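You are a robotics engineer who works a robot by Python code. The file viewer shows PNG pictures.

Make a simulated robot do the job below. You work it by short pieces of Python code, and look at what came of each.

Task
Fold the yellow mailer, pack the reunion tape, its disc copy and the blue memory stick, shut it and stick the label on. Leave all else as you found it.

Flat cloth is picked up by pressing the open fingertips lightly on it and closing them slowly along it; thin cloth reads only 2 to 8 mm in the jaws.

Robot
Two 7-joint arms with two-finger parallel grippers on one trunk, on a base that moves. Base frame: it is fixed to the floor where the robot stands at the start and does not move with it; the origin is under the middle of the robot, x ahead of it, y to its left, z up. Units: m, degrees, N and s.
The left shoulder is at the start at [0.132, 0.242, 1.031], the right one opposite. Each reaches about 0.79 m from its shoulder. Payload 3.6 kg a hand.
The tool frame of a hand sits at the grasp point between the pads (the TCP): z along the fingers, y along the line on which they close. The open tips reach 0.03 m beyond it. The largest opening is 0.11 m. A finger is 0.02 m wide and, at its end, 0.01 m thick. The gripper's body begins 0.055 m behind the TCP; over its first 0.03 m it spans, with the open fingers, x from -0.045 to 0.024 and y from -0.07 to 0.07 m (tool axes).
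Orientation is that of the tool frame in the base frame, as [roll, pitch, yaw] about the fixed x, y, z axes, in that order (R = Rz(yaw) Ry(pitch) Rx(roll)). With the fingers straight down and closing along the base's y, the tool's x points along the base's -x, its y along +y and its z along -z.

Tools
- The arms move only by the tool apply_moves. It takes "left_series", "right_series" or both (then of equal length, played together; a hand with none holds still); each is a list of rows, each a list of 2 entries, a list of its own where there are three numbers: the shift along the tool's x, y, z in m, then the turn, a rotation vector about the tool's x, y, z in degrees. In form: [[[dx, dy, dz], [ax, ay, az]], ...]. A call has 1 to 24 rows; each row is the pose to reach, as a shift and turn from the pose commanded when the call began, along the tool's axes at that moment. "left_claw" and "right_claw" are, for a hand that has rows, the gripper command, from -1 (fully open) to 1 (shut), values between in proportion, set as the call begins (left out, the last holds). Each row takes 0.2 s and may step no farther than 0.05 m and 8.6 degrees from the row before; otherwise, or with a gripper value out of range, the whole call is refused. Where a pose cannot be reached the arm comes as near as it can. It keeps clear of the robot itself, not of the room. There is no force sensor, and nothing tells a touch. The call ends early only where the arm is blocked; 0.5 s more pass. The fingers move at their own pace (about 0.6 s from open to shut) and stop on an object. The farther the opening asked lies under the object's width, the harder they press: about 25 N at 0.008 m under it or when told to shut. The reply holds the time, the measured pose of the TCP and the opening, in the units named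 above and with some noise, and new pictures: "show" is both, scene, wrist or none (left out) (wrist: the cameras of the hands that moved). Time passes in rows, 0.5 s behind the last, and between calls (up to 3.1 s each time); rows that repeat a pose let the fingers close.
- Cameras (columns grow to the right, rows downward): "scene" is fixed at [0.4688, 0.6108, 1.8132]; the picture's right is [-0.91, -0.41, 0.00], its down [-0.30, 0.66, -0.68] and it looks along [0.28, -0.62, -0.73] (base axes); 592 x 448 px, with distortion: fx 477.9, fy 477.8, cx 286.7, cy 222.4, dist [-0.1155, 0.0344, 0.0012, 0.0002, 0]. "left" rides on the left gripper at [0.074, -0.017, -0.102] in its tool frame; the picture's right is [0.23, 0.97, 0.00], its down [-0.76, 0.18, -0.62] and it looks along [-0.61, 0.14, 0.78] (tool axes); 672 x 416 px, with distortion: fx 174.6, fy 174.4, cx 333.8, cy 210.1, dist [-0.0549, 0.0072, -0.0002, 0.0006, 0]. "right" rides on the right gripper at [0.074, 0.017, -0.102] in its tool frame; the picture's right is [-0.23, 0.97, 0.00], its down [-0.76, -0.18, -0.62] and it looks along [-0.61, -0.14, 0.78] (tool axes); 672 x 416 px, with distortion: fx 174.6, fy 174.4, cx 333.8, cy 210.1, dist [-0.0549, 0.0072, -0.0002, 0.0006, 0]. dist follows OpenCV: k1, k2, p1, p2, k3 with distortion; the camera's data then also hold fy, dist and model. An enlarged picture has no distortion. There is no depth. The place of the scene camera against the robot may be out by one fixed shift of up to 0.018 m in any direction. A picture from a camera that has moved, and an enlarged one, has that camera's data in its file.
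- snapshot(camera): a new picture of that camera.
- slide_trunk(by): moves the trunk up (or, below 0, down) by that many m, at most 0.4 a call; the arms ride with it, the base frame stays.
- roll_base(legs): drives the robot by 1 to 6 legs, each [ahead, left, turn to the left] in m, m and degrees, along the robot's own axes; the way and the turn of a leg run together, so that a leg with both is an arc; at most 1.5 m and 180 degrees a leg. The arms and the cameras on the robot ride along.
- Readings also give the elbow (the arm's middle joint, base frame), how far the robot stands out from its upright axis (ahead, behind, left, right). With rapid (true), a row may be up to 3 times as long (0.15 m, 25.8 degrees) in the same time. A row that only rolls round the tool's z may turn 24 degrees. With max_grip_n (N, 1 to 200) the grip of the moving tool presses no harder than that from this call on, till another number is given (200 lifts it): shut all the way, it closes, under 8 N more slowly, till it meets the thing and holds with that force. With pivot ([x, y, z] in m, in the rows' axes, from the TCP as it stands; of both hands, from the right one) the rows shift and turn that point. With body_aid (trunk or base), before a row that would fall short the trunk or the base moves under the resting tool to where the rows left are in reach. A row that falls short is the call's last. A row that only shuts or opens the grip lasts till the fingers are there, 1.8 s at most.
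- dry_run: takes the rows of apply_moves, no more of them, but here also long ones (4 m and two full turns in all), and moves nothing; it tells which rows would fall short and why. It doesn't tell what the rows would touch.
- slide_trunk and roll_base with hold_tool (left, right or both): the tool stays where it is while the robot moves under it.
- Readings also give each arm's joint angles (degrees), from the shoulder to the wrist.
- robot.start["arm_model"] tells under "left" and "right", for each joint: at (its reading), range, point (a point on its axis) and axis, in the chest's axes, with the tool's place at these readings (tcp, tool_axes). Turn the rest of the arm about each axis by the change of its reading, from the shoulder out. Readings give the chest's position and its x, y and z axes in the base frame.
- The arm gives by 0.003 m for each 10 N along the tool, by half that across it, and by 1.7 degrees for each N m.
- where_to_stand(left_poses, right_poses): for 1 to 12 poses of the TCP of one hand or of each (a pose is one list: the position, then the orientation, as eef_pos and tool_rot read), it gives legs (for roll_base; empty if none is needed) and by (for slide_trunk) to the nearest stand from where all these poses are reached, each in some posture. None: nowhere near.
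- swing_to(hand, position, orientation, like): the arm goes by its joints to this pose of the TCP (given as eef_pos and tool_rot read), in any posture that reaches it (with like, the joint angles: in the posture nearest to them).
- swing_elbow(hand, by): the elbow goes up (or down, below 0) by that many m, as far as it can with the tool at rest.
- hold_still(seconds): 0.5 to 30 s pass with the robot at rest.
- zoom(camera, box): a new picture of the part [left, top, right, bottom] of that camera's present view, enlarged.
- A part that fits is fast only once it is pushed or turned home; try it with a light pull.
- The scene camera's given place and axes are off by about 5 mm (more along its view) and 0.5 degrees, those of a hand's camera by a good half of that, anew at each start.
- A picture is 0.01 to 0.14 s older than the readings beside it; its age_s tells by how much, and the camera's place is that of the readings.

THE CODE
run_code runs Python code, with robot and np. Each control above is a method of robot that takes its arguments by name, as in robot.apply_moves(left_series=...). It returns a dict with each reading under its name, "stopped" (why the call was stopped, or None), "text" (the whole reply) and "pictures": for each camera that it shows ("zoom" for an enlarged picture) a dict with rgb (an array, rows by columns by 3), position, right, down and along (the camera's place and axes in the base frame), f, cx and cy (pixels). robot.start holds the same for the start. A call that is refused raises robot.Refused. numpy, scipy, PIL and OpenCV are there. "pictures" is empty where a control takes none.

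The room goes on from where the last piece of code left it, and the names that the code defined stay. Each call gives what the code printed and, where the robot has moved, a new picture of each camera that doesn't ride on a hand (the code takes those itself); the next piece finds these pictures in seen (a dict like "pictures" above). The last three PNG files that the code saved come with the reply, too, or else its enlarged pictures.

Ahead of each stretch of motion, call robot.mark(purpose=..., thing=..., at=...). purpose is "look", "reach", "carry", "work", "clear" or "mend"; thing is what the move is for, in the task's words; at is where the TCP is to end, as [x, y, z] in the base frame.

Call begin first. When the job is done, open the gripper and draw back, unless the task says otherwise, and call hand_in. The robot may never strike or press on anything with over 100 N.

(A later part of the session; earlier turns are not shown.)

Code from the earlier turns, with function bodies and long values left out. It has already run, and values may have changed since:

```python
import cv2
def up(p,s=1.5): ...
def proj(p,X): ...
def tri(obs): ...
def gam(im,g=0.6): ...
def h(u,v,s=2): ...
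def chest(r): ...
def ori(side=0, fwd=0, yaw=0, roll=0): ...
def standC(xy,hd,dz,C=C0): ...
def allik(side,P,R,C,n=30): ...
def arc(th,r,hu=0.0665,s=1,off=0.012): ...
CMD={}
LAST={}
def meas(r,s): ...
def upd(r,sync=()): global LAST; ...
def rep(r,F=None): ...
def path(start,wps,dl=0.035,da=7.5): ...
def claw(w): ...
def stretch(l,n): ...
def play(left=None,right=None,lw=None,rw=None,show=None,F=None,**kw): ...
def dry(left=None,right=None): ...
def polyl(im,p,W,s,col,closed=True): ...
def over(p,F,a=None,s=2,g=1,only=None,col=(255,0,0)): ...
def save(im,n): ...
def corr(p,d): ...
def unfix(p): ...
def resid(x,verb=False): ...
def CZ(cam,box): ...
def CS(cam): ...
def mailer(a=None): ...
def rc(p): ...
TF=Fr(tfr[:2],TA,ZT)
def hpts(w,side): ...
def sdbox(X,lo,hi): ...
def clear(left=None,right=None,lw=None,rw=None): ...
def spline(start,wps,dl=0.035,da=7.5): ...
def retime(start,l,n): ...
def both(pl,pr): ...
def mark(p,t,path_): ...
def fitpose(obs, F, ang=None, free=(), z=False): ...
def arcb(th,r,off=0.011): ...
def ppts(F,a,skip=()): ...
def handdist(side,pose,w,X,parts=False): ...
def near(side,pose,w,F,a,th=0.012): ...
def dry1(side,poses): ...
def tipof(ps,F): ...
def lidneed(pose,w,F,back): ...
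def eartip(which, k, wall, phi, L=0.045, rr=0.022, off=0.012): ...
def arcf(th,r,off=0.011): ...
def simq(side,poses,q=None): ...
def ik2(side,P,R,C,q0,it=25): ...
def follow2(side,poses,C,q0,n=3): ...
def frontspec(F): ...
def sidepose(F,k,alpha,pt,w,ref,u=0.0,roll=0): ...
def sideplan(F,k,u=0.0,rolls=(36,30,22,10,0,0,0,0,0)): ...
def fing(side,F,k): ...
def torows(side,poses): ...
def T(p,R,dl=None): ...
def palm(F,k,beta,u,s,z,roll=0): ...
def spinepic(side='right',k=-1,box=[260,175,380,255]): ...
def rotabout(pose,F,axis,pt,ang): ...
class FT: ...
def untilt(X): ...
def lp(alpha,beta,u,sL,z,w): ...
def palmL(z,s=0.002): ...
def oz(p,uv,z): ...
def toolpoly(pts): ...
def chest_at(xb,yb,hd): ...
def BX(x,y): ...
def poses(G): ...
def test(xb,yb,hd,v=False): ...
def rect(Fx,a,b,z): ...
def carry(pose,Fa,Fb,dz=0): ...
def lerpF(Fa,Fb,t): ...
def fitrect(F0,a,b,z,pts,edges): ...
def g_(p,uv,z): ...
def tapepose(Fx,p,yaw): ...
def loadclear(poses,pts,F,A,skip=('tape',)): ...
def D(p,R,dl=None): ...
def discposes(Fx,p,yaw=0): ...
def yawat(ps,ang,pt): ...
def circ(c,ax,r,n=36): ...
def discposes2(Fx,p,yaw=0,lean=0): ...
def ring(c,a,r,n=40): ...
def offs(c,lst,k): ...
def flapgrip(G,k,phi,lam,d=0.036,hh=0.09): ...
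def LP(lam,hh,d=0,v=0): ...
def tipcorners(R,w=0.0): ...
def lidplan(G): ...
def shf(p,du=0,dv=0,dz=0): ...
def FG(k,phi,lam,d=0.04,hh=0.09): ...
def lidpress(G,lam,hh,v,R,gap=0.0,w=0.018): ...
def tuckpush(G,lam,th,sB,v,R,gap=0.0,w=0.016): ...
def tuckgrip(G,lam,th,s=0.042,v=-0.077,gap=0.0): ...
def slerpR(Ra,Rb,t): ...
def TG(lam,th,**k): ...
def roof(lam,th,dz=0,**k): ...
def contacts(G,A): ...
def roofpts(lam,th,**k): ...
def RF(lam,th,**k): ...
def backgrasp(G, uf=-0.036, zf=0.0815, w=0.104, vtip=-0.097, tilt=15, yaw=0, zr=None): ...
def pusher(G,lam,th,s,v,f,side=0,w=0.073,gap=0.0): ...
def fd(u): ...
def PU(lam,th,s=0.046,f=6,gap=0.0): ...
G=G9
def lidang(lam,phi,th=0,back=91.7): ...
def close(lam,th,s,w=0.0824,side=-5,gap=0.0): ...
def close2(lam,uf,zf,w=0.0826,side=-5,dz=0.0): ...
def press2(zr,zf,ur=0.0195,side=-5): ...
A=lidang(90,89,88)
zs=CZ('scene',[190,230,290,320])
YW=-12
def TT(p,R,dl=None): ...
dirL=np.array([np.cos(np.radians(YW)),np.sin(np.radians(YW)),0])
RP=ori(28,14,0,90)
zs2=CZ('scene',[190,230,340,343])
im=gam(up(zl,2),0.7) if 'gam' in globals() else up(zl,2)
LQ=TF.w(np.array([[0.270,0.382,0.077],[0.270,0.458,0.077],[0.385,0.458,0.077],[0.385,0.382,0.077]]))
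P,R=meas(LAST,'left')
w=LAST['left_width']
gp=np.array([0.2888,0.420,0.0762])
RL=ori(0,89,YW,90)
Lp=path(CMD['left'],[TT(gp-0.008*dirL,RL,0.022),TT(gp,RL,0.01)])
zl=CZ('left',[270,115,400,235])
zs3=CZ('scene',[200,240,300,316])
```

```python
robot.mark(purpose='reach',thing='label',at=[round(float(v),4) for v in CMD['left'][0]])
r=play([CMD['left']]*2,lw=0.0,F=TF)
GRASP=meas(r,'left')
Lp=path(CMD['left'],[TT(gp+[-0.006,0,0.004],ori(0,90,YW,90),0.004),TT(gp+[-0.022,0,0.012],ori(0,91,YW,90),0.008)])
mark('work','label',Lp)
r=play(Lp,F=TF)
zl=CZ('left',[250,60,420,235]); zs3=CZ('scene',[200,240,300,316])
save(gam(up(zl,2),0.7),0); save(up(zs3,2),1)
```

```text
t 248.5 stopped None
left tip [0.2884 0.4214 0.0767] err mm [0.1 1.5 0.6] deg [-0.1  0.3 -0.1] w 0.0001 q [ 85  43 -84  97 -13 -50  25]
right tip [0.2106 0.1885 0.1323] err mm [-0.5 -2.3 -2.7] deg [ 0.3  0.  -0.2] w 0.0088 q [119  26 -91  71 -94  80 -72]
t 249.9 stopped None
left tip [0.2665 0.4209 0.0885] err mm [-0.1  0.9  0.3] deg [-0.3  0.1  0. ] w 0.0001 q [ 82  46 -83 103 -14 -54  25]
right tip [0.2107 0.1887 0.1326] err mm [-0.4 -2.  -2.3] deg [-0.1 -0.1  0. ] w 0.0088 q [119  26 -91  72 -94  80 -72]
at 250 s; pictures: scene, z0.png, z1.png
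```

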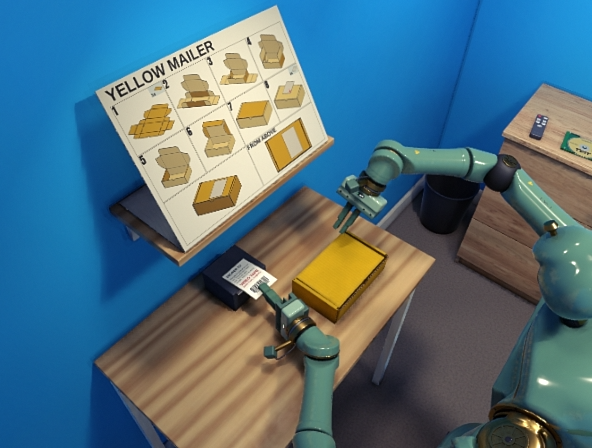

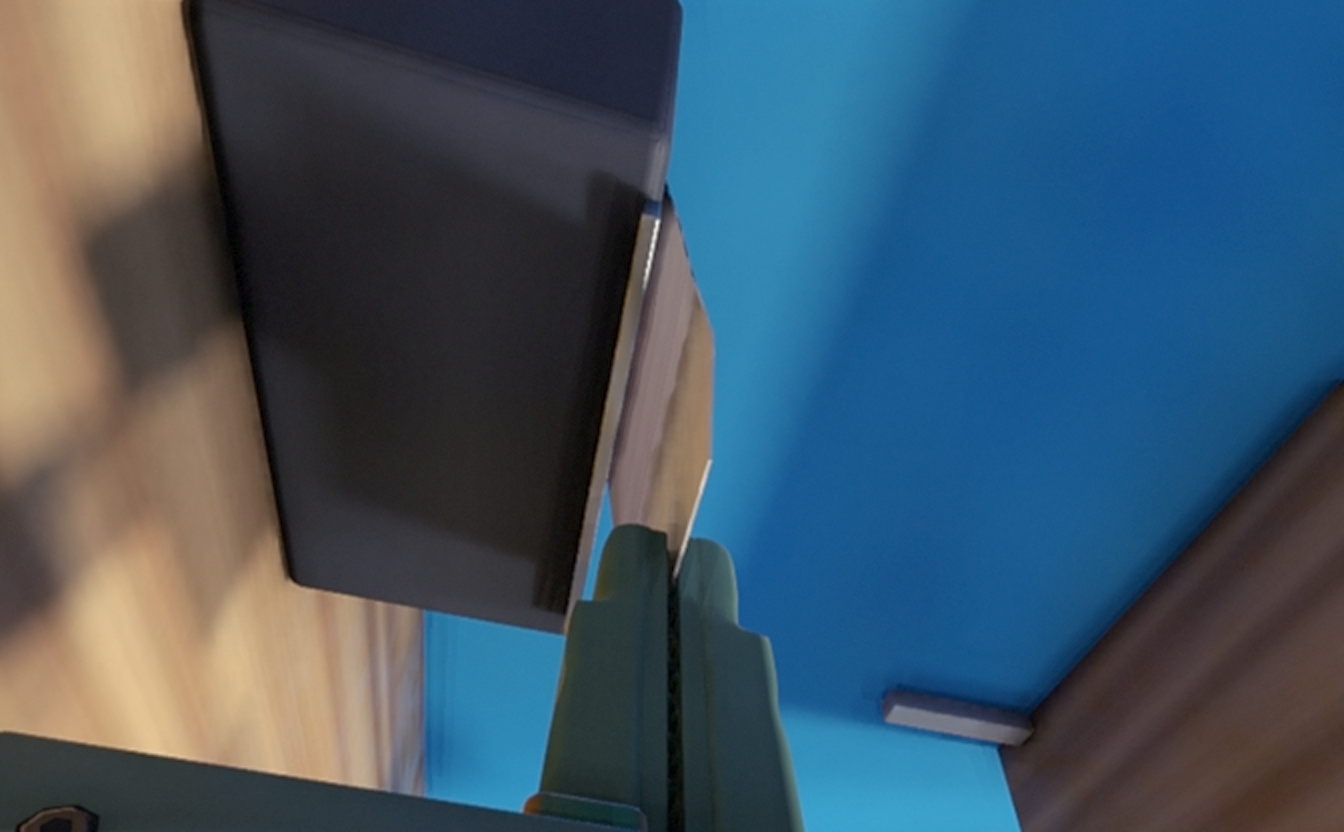

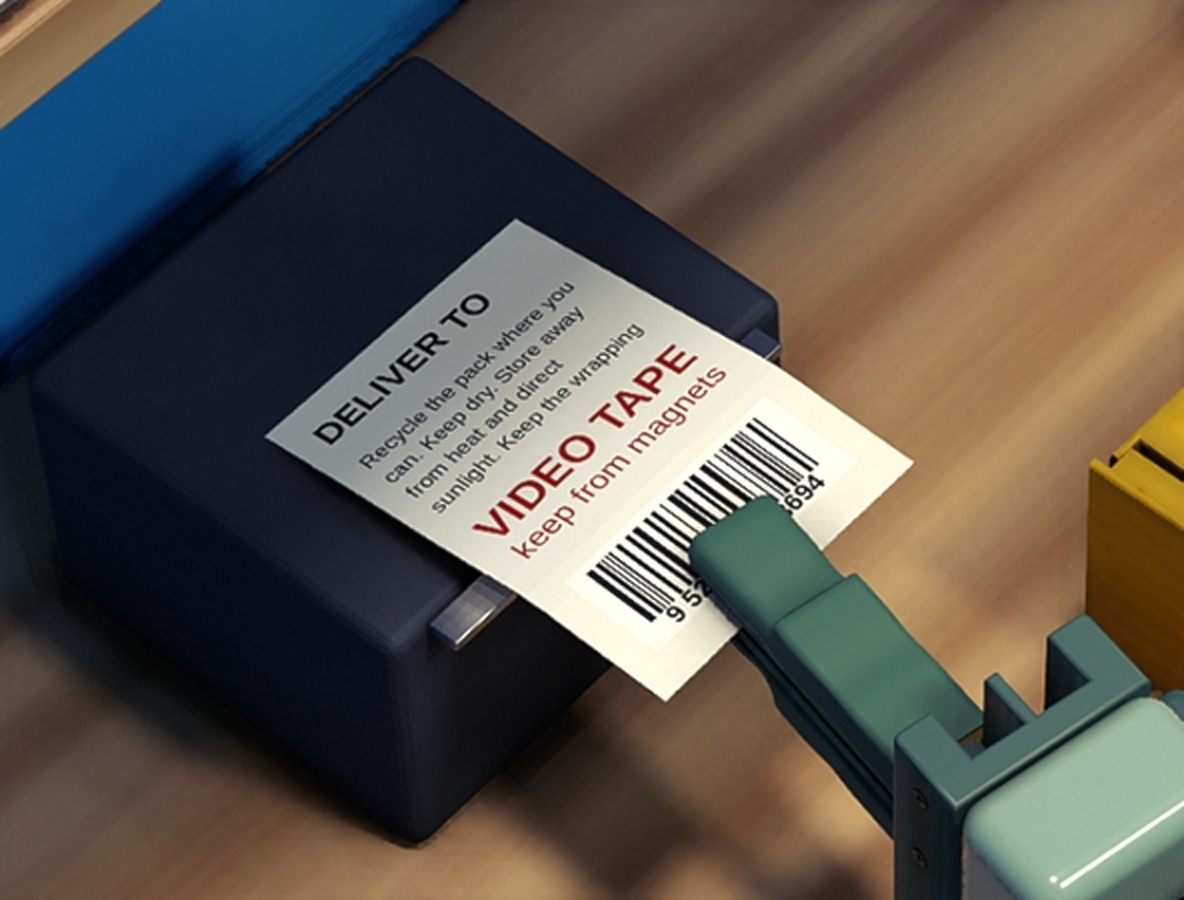

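```python
Lp=spline(CMD['left'],[TT([0.235,0.415,0.122],ori(0,91,YW,90),0.022),TT([0.175,0.375,0.150],ori(0,90,YW,90),0.028)])
for i,ps in enumerate(Lp): print(i,np.round(tipof(ps,TF),3),near('left',ps,0.001,G,A,0.03))
robot.mark(purpose='carry',thing='label',at=[round(float(v),4) for v in T([-0.042,-0.02,0.083],ori(0,88,YW,90))[0]])
r=play(Lp,F=TF)
pl=CS('left'); zl=CZ('left',[230,70,420,235]); zs3=CZ('scene',[200,225,370,353]); pr=CS('right')
save(gam(up(zl,2),0.8),0); save(up(zs3,2),1); save(gam(up(pr,2),0.7),2)
```

```text
0 [0.254 0.419 0.105] []
1 [0.238 0.416 0.12 ] []
2 [0.22  0.408 0.132] []
3 [0.199 0.394 0.142] []
4 [0.175 0.375 0.15 ] []
t 251.4 stopped None
left tip [0.1738 0.3755 0.1491] err mm [-1.   0.8 -0.9] deg [-0.3  0.1 -0.2] w 0.0001 q [ 85  47 -81 128   7 -79  19]
right tip [0.2107 0.1888 0.1326] err mm [-0.3 -1.9 -2.3] deg [-0.1 -0.1  0. ] w 0.0088 q [119  26 -91  72 -94  80 -72]
at 251 s; pictures: scene, z0.png, z1.png, z2.png
```

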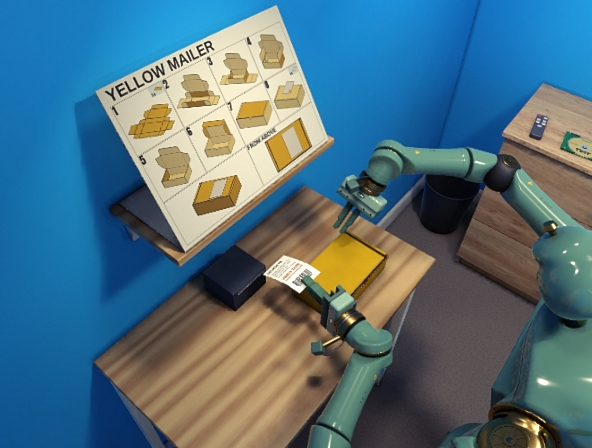

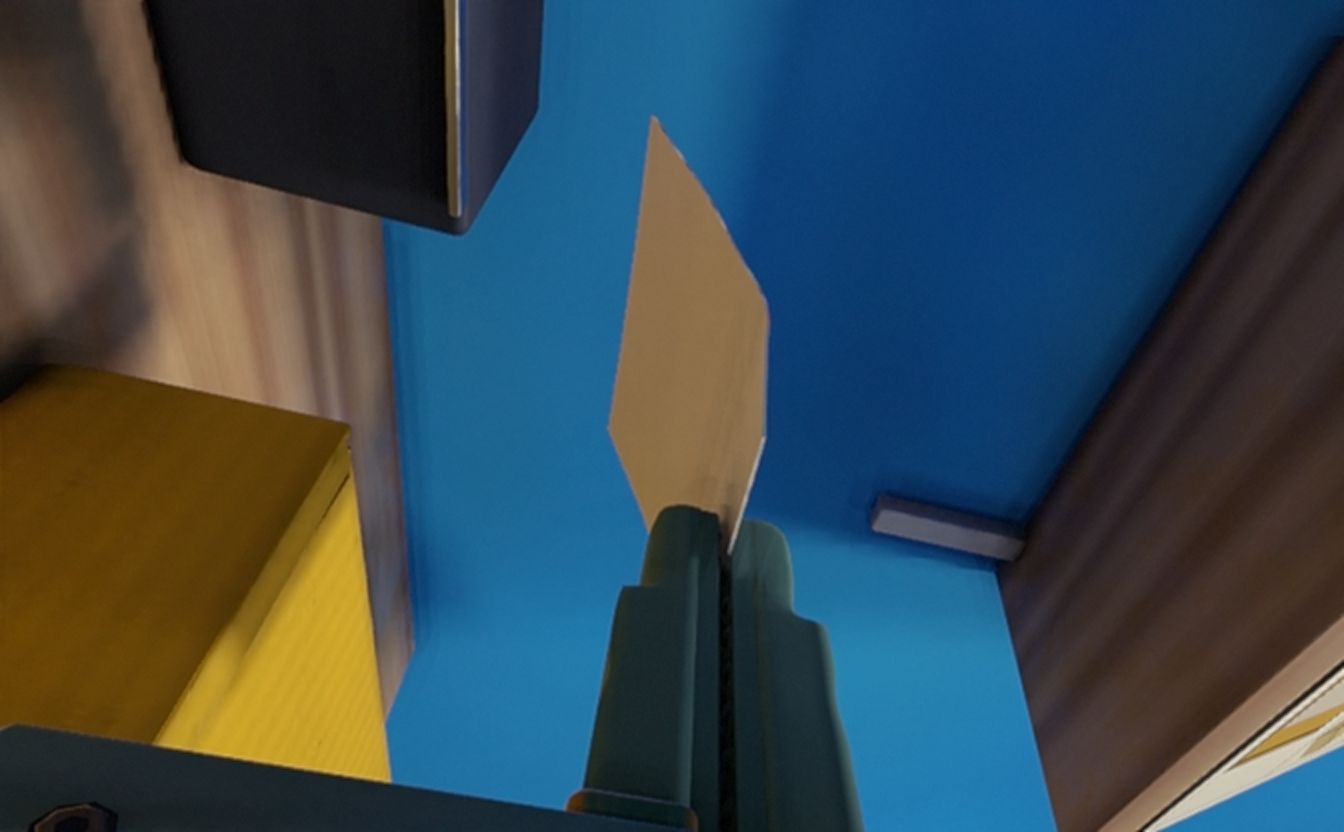

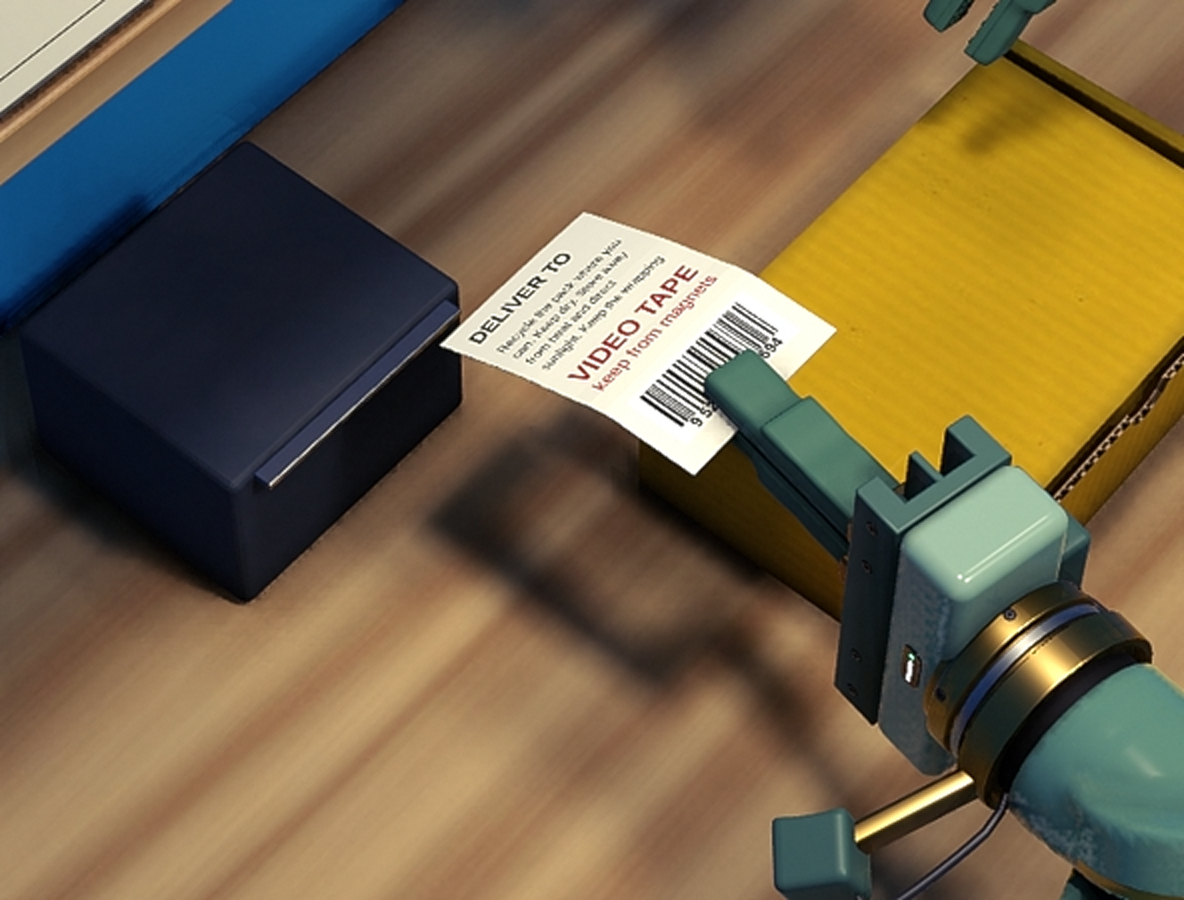

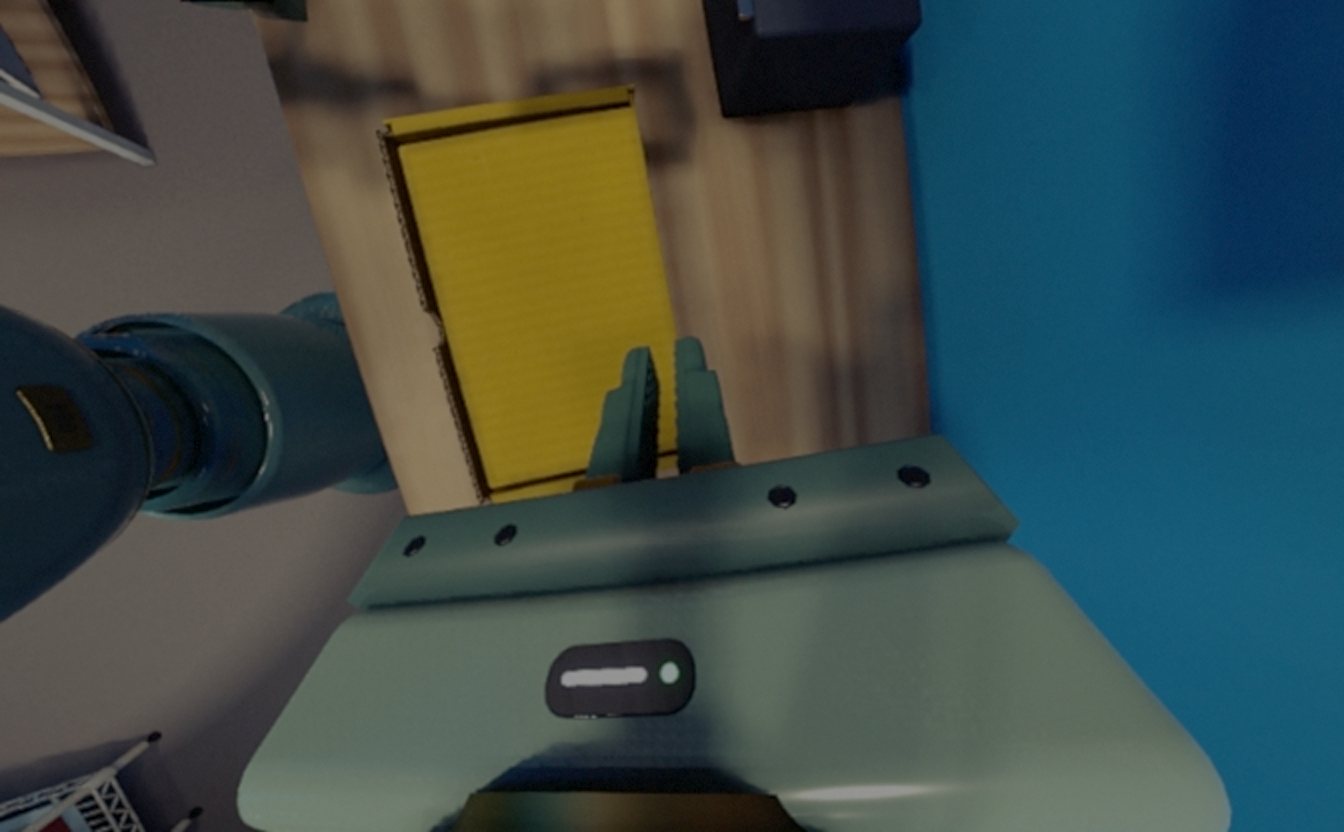

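```python
P,R=meas(LAST,'left'); tp=P+0.03*R[:,2]
LP={}
for nm,obs in dict(RL=[(zs3,h(442,344)),(zl,h(654,116))],RR=[(zs3,h(584,212)),(zl,h(609,429))],FL=[(zs3,h(695,475)),(zl,h(765,437))],H1L=[(zs3,h(609,414)),(zl,h(769,305))]).items():
    X,r=tri(obs); LP[nm]=X; print(nm,TF.b(X),'rel tip',np.round(TF.b(X)-TF.b(tp),4),r)
print('FR',TF.b(oz(zs3,(836,329),TF.b(LP['FL'])[2])))
zb=CZ('scene',[235,105,325,180]); save(up(zb,2),0)
zb2=CZ('scene',[180,160,255,225]); save(up(zb2,2),1)
im=gam(up(pr,2),0.7); 
polyl(im,pr,G.w(np.array([[-.067,-.0996,.0665],[.066,-.0996,.0665],[.066,.0996,.0665],[-.067,.0996,.0665]])),2,(255,0,0))
polyl(im,pr,G.w(np.array([[-.057,-.058,.0665],[.057,-.058,.0665],[.057,.018,.0665],[-.057,.018,.0665]])),2,(0,255,255))
save(im,2)
```

```text
RL [0.2651 0.4136 0.123 ] rel tip [ 0.0913  0.0381 -0.026 ] [0.0021 0.0021]
RR [0.2664 0.3381 0.1231] rel tip [ 0.0926 -0.0373 -0.0259] [0.0022 0.0022]
FL [0.1563 0.4137 0.1477] rel tip [-0.0175  0.0382 -0.0013] [0.0027 0.0027]
H1L [0.1922 0.4138 0.1481] rel tip [ 0.0183  0.0383 -0.001 ] [0.0029 0.0029]
FR [0.1561 0.3355 0.1477]
at 251 s; pictures: z0.png, z1.png, z2.png
```

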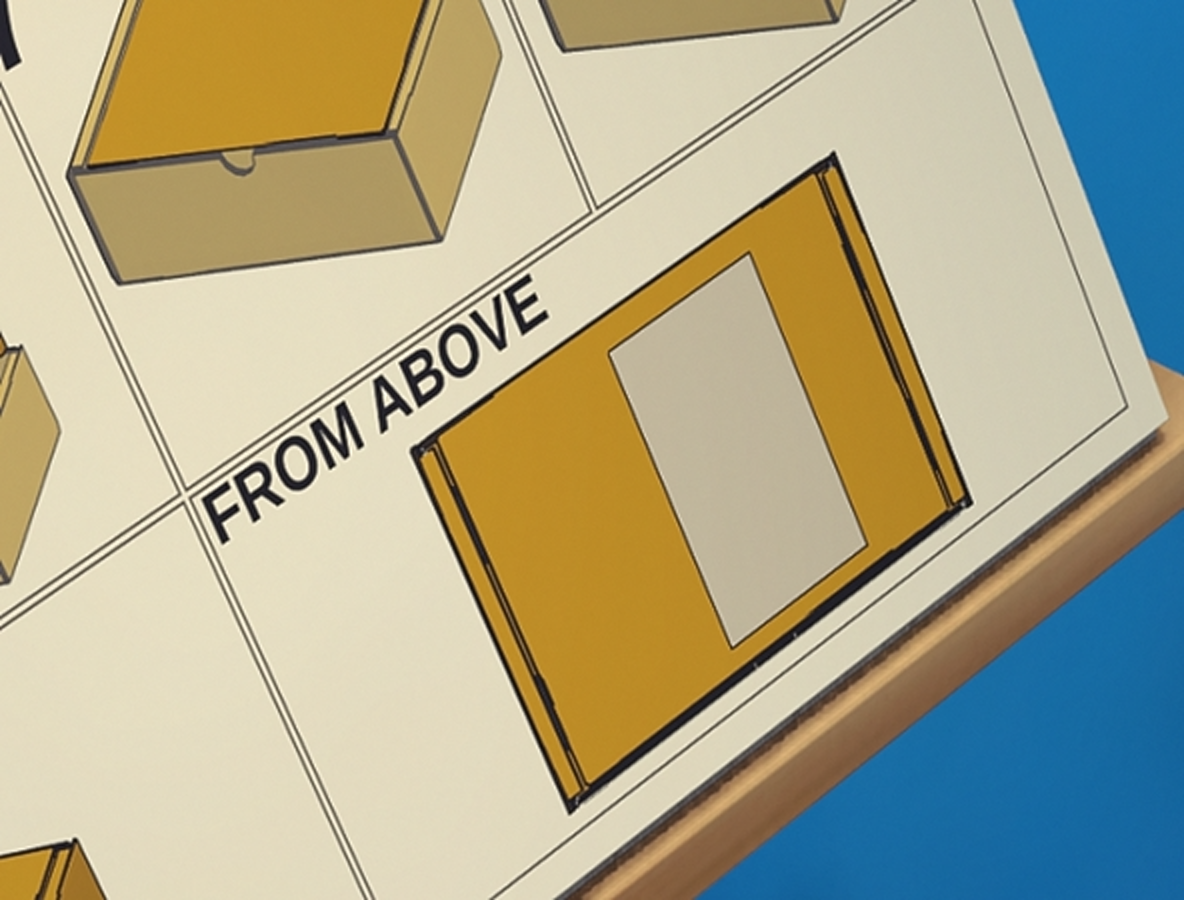

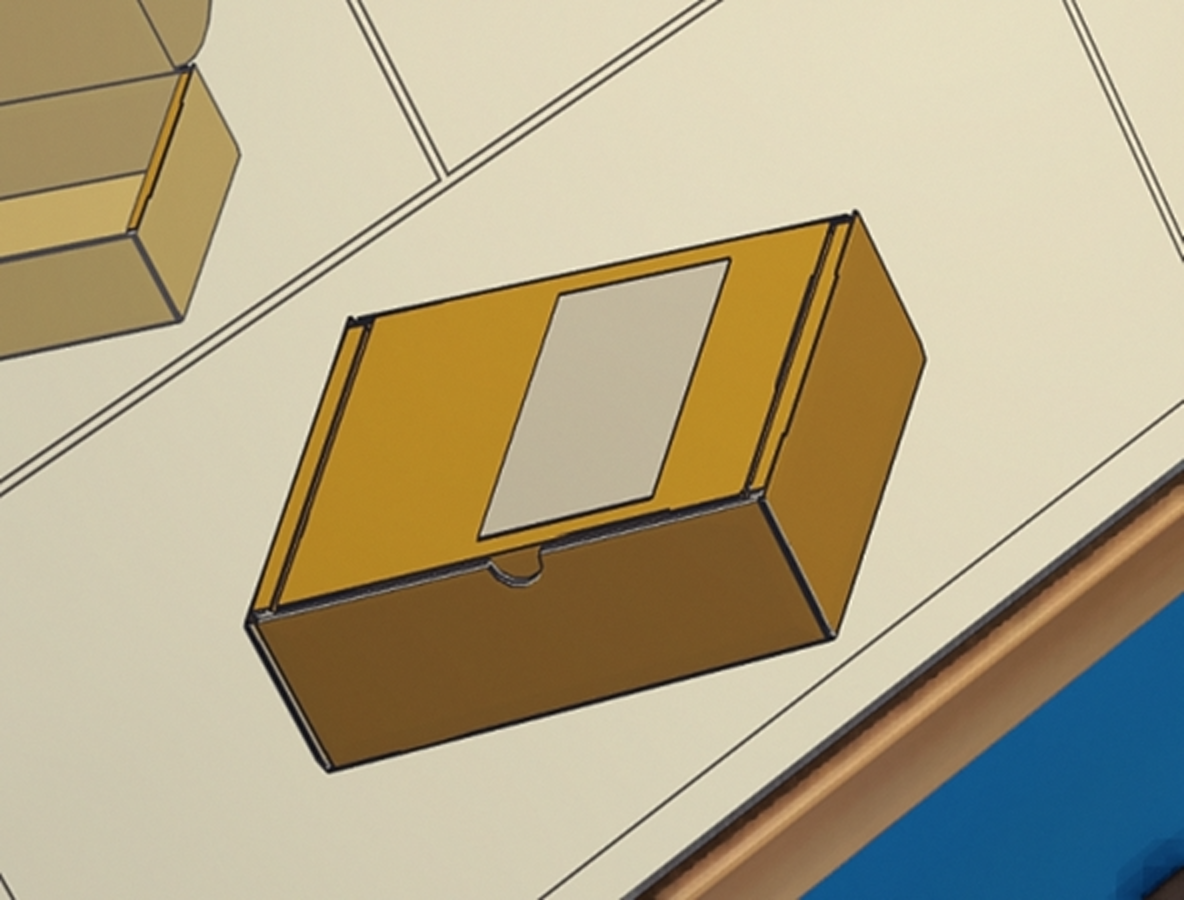

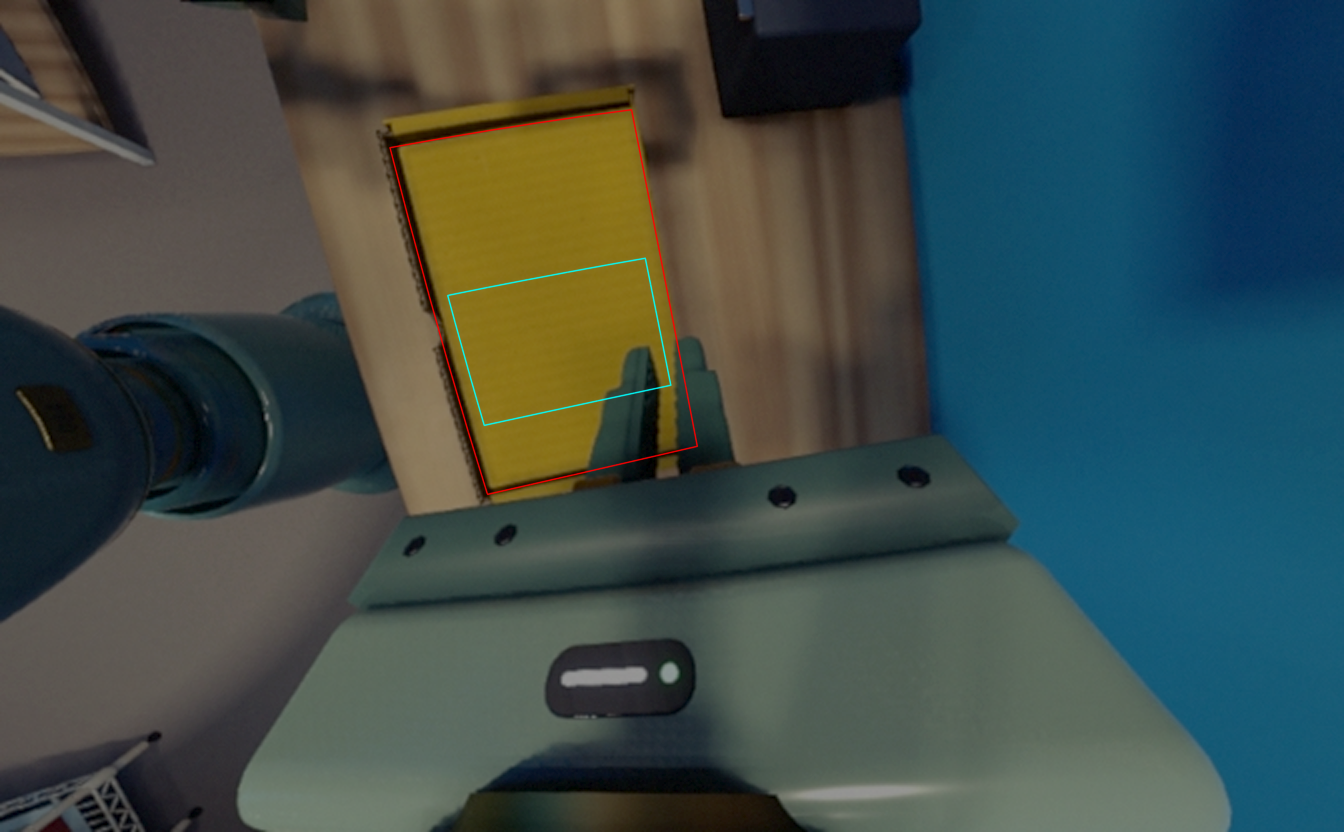

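```python
Rl=ori(0,90,YW,90)
Lp=spline(CMD['left'],[T([-0.018,0.065,0.135],Rl,0.035),T([-0.033,-0.010,0.110],Rl,0.028),T([-0.034,-0.020,0.103],Rl,0.012)])
for i,ps in enumerate(Lp): print(i,np.round(tipof(ps,G),3),near('left',ps,0.001,G,A,0.03))
clear(left=Lp); d=robot.dry_run(left_series=torows('left',Lp)); print(d['text'])
r=play(Lp,F=G)
zl=CZ('left',[230,70,420,235]); zs3=CZ('scene',[280,215,400,306]); pr=CS('right'); zr=CZ('right',[170,90,370,250])
save(gam(up(zl,2),0.8),0); save(up(zs3,2),1); save(gam(up(zr,2),0.7),2)
```

```text
0 [0.    0.11  0.145] ['body-front 29', 'body-oL 29']
1 [-0.012  0.082  0.139] ['body-front 29', 'body-efL 30', 'body-oL 29']
2 [-0.021  0.056  0.133] ['body-front 30']
3 [-0.027  0.029  0.125] []
4 [-0.031  0.004  0.116] []
5 [-0.033 -0.012  0.109] ['f-front 28', 'f-lid 27', 'f-tuck 27']
6 [-0.034 -0.02   0.103] ['f-front 22', 'f-lid 21', 'f-tuck 21']
n 7 {'Ltable': (0.045, 6)}
every row is in reach
t 253.3 stopped None
left tip [-0.0365 -0.0194  0.1025] err mm [-2.3  1.2 -0.5] deg [-0.2  0.1  0.2] w 0.0001 q [  75   16  -84  117    3 -103   22]
right tip [ 0.0501 -0.0471  0.1327] err mm [-0.4 -2.  -2.2] deg [-0.1 -0.1  0. ] w 0.0088 q [119  26 -91  72 -94  80 -72]
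at 253 s; pictures: scene, z0.png, z1.png, z2.png
```

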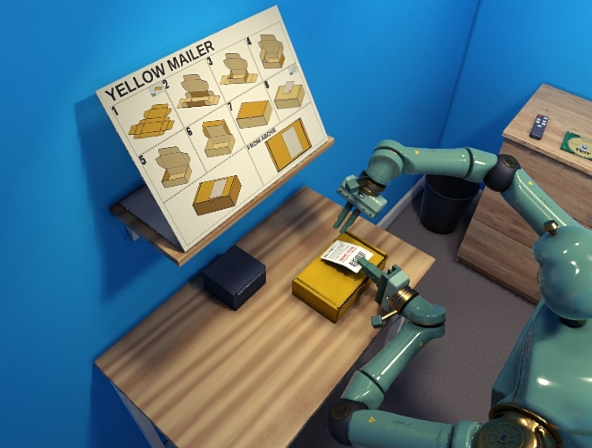

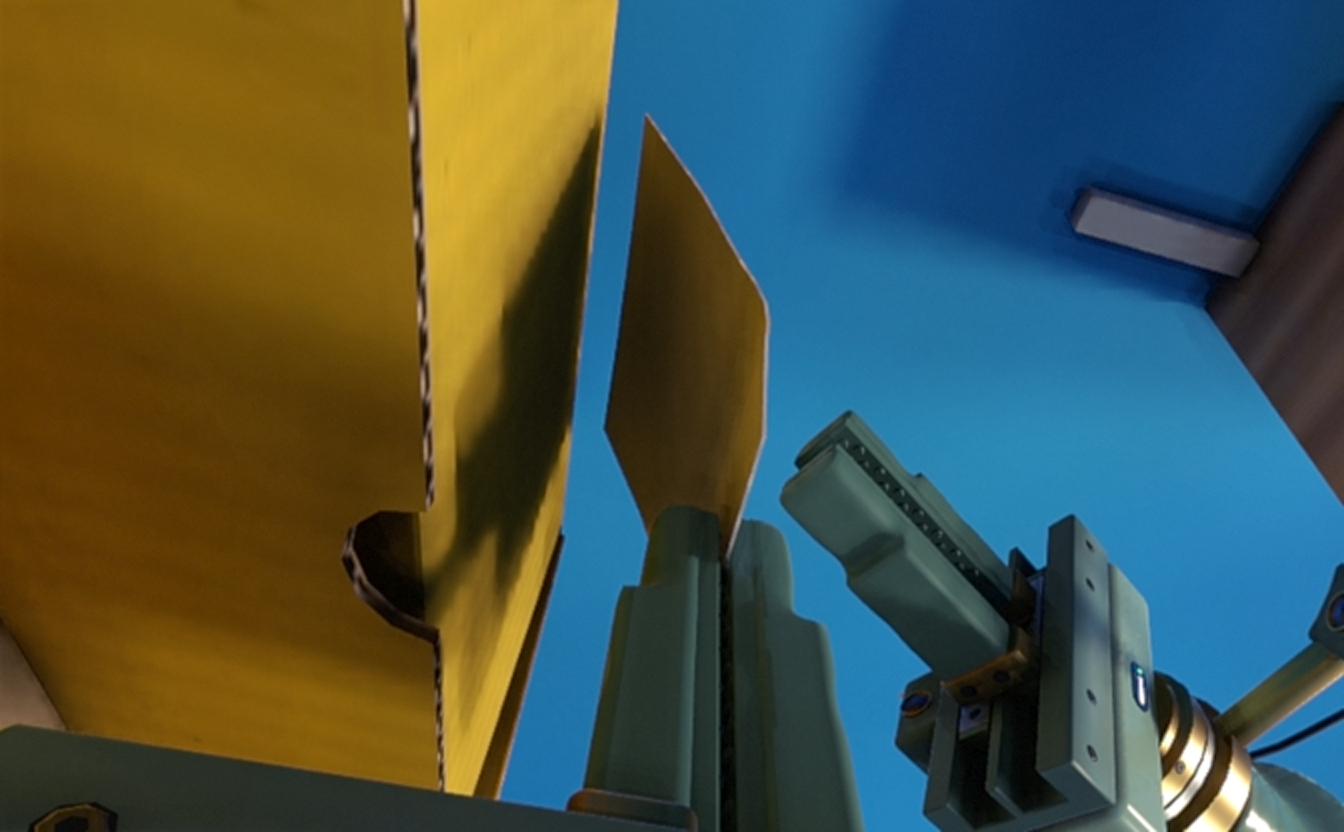

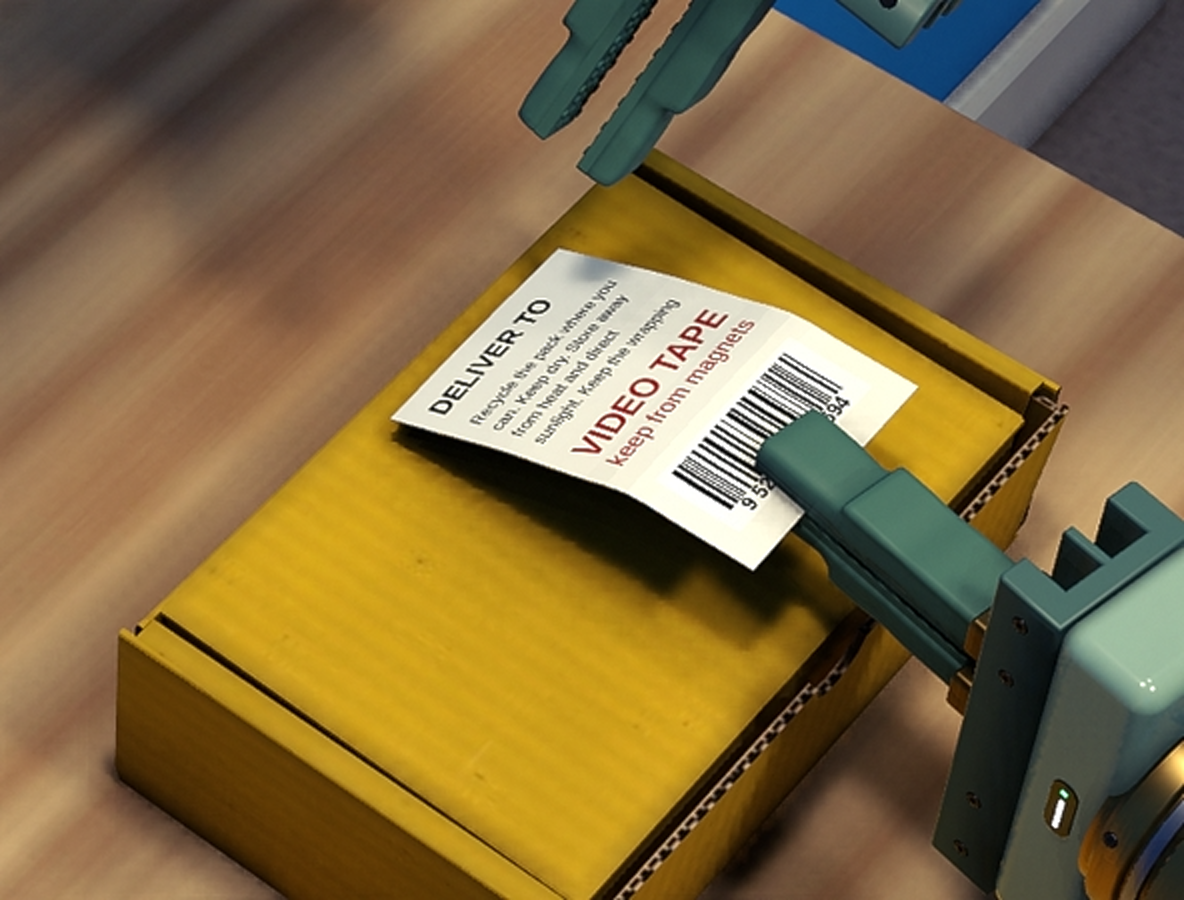

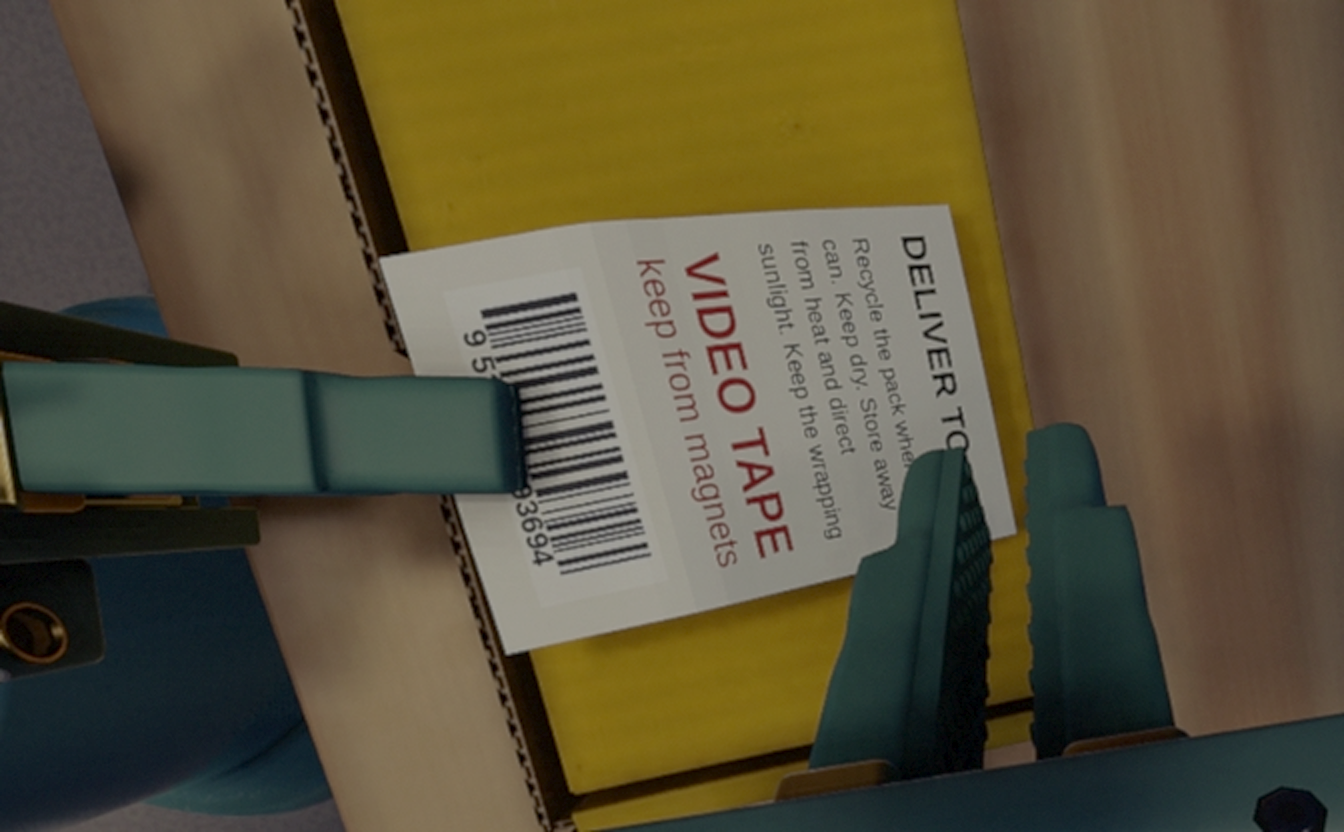

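```python
for nm,obs in dict(RL=[(zs3,h(391,419)),(zr,h(948,205)),(zl,h(647,114))],RR=[(zs3,h(558,249)),(zr,h(1017,533)),(zl,h(604,429))],FL=[(zs3,h(753,570)),(zr,h(380,257)),(zl,h(765,437))],FR=[(zs3,h(918,387)),(zr,h(505,656))],lidFR=[(zs3,h(1023,416)),(zr,h(571,793))]).items():
    X,r=tri(obs); print(nm,np.round(G.b(X),4),r)
for nm,p,uv in (('lidRL',zs3,(163,614)),('lidRR',zs3,(634,174)),('lidFR',zs3,(1023,416)),('lidFL',zs3,(592,897)),('rear',zs3,(350,425)),('rear r',zr,(958,0)),('rear r',zr,(1029,420)),('front r',zr,(335,0)),('front r',zr,(408,250)),('lidFR r',zr,(571,793)),('right r',zr,(1029,697))):
    print(nm,np.round(G.b(oz(p,uv,0.0665)),4))
# board
src=np.float32([[414,451],[834,154],[970,503],[570,812]]); dst=np.float32([[0.069,0.113],[0.069,-0.113],[-0.076,-0.113],[-0.076,0.113]])
H=cv2.getPerspectiveTransform(src,dst); q=cv2.perspectiveTransform(np.float32([[[609,352],[750,253],[867,544],[732,648]]]),H)[0]; print(np.round(q,4),q.mean(0))
```

```text
RL [0.0552 0.0188 0.0757] [0.0012 0.0013 0.0009]
RR [ 0.0561 -0.0569  0.0757] [0.0012 0.0012 0.0006]
FL [-0.0532  0.0183  0.1022] [0.0018 0.0014 0.0009]
FR [-0.0531 -0.0576  0.1027] [0.001 0.001]
lidFR [-0.0661 -0.0981  0.0629] [0.0011 0.0011]
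lidRL [0.0651 0.0989 0.0665]
lidRR [ 0.0601 -0.101   0.0665]
lidFR [-0.0677 -0.0964  0.0665]
lidFL [-0.0672  0.0982  0.0665]
rear [0.0661 0.0197 0.0665]
rear r [0.0686 0.0658 0.0665]
rear r [ 0.0663 -0.0296  0.0665]
front r [-0.0624  0.0831  0.0665]
front r [-0.0631  0.0325  0.0665]
lidFR r [-0.0638 -0.0963  0.0665]
right r [ 0.0525 -0.0988  0.0665]
[[ 0.0571  0.018 ]
 [ 0.0566 -0.0588]
 [-0.0635 -0.0591]
 [-0.0637  0.0177]] [-0.0034 -0.0205]
at 253 s; pictures: none, as the robot has not moved
```

```python
RQ=ori(12,3,0,90)
def lowz(R,w):
    c=np.array([[sx*0.01,sy*(w/2+0.006),0] for sx in (-1,1) for sy in (-1,1)])@R.T
    return c[np.argmin(c[:,2])]
print(lowz(RQ,0.0088))
Rl2=ori(0,82,YW,90)
Lp=path(CMD['left'],[T([-0.0335,-0.0207,0.093],Rl,0.006),T([-0.036,-0.0207,0.082],Rl2,0.005)],da=3)
Rp=spline(CMD['right'],[T([0.042,-0.020,0.105],slerpR(RP,RQ,0.7),0.016),T([0.039,-0.011,0.078],RQ,0.012)])
print(len(Lp),len(Rp))
l2,r2=both(Lp,Rp)
for a,b in zip(l2,r2): print(np.round(tipof(a,G),3),np.round(tipof(b,G),3))
clear(l2,r2,0.001,0.009)
d=robot.dry_run(left_series=torows('left',l2),right_series=torows('right',r2)); print(d['text'])
o=follow2('right',r2+[T([0.039,-0.011,0.066],RQ),T([0,-0.011,0.066],RQ),T([-0.04,-0.011,0.066],RQ)],chest(LAST),LAST['right_joint angles'])
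for q,e in o[-4:]: print(np.round(q),np.round(e,4))
```

```text
[-0.0103 -0.0098 -0.0026]
5 5
[-0.034 -0.02   0.098] [ 0.046 -0.033  0.123]
[-0.033 -0.021  0.093] [ 0.043 -0.024  0.112]
[-0.034 -0.021  0.089] [ 0.041 -0.018  0.1  ]
[-0.035 -0.021  0.086] [ 0.04  -0.013  0.089]
[-0.036 -0.021  0.082] [ 0.039 -0.011  0.078]
n 5 {'Ltable': (0.035, 1), 'Rshelf': (0.0318, 4)}
every row is in reach
[ 118.    8.  -98.   53. -101.   96.  -75.] 0.0
[ 117.    8.  -98.   54. -101.   95.  -75.] 0.0
[ 118.   14.  -97.   70. -103.   93.  -64.] 0.0
[ 119.   19.  -96.   83. -104.   91.  -55.] 0.0
at 253 s; pictures: scene
```

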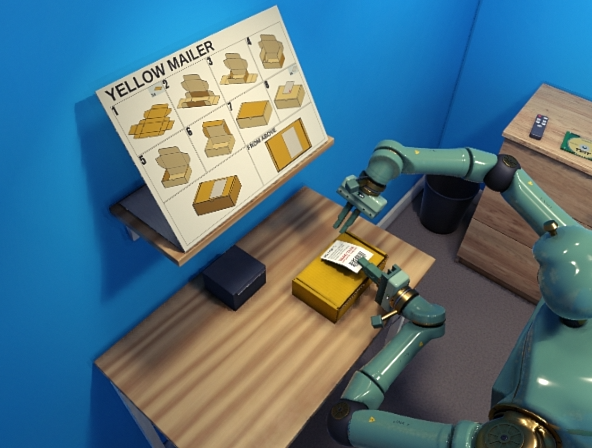

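```python
mark('carry','label',l2)
r=play(l2,r2,F=G)
zl=CZ('left',[230,70,420,235]); zs3=CZ('scene',[280,215,400,306]); zr=CZ('right',[130,60,430,260])
save(gam(up(zl,2),0.8),0); save(up(zs3,2),1); save(gam(up(zr,2),0.7),2)
```

```text
t 254.7 stopped None
left tip [-0.0374 -0.0201  0.0814] err mm [-1.2  1.1 -0.6] deg [-0.2  0.1 -0.3] w 0.0001 q [  74   15  -82  118   12 -105   19]
right tip [ 0.0386 -0.0133  0.0754] err mm [-0.8 -2.2 -2.5] deg [0.1 0.2 0.2] w 0.0088 q [ 120    8 -102   54  -96   94  -75]
at 255 s; pictures: scene, z0.png, z1.png, z2.png
```

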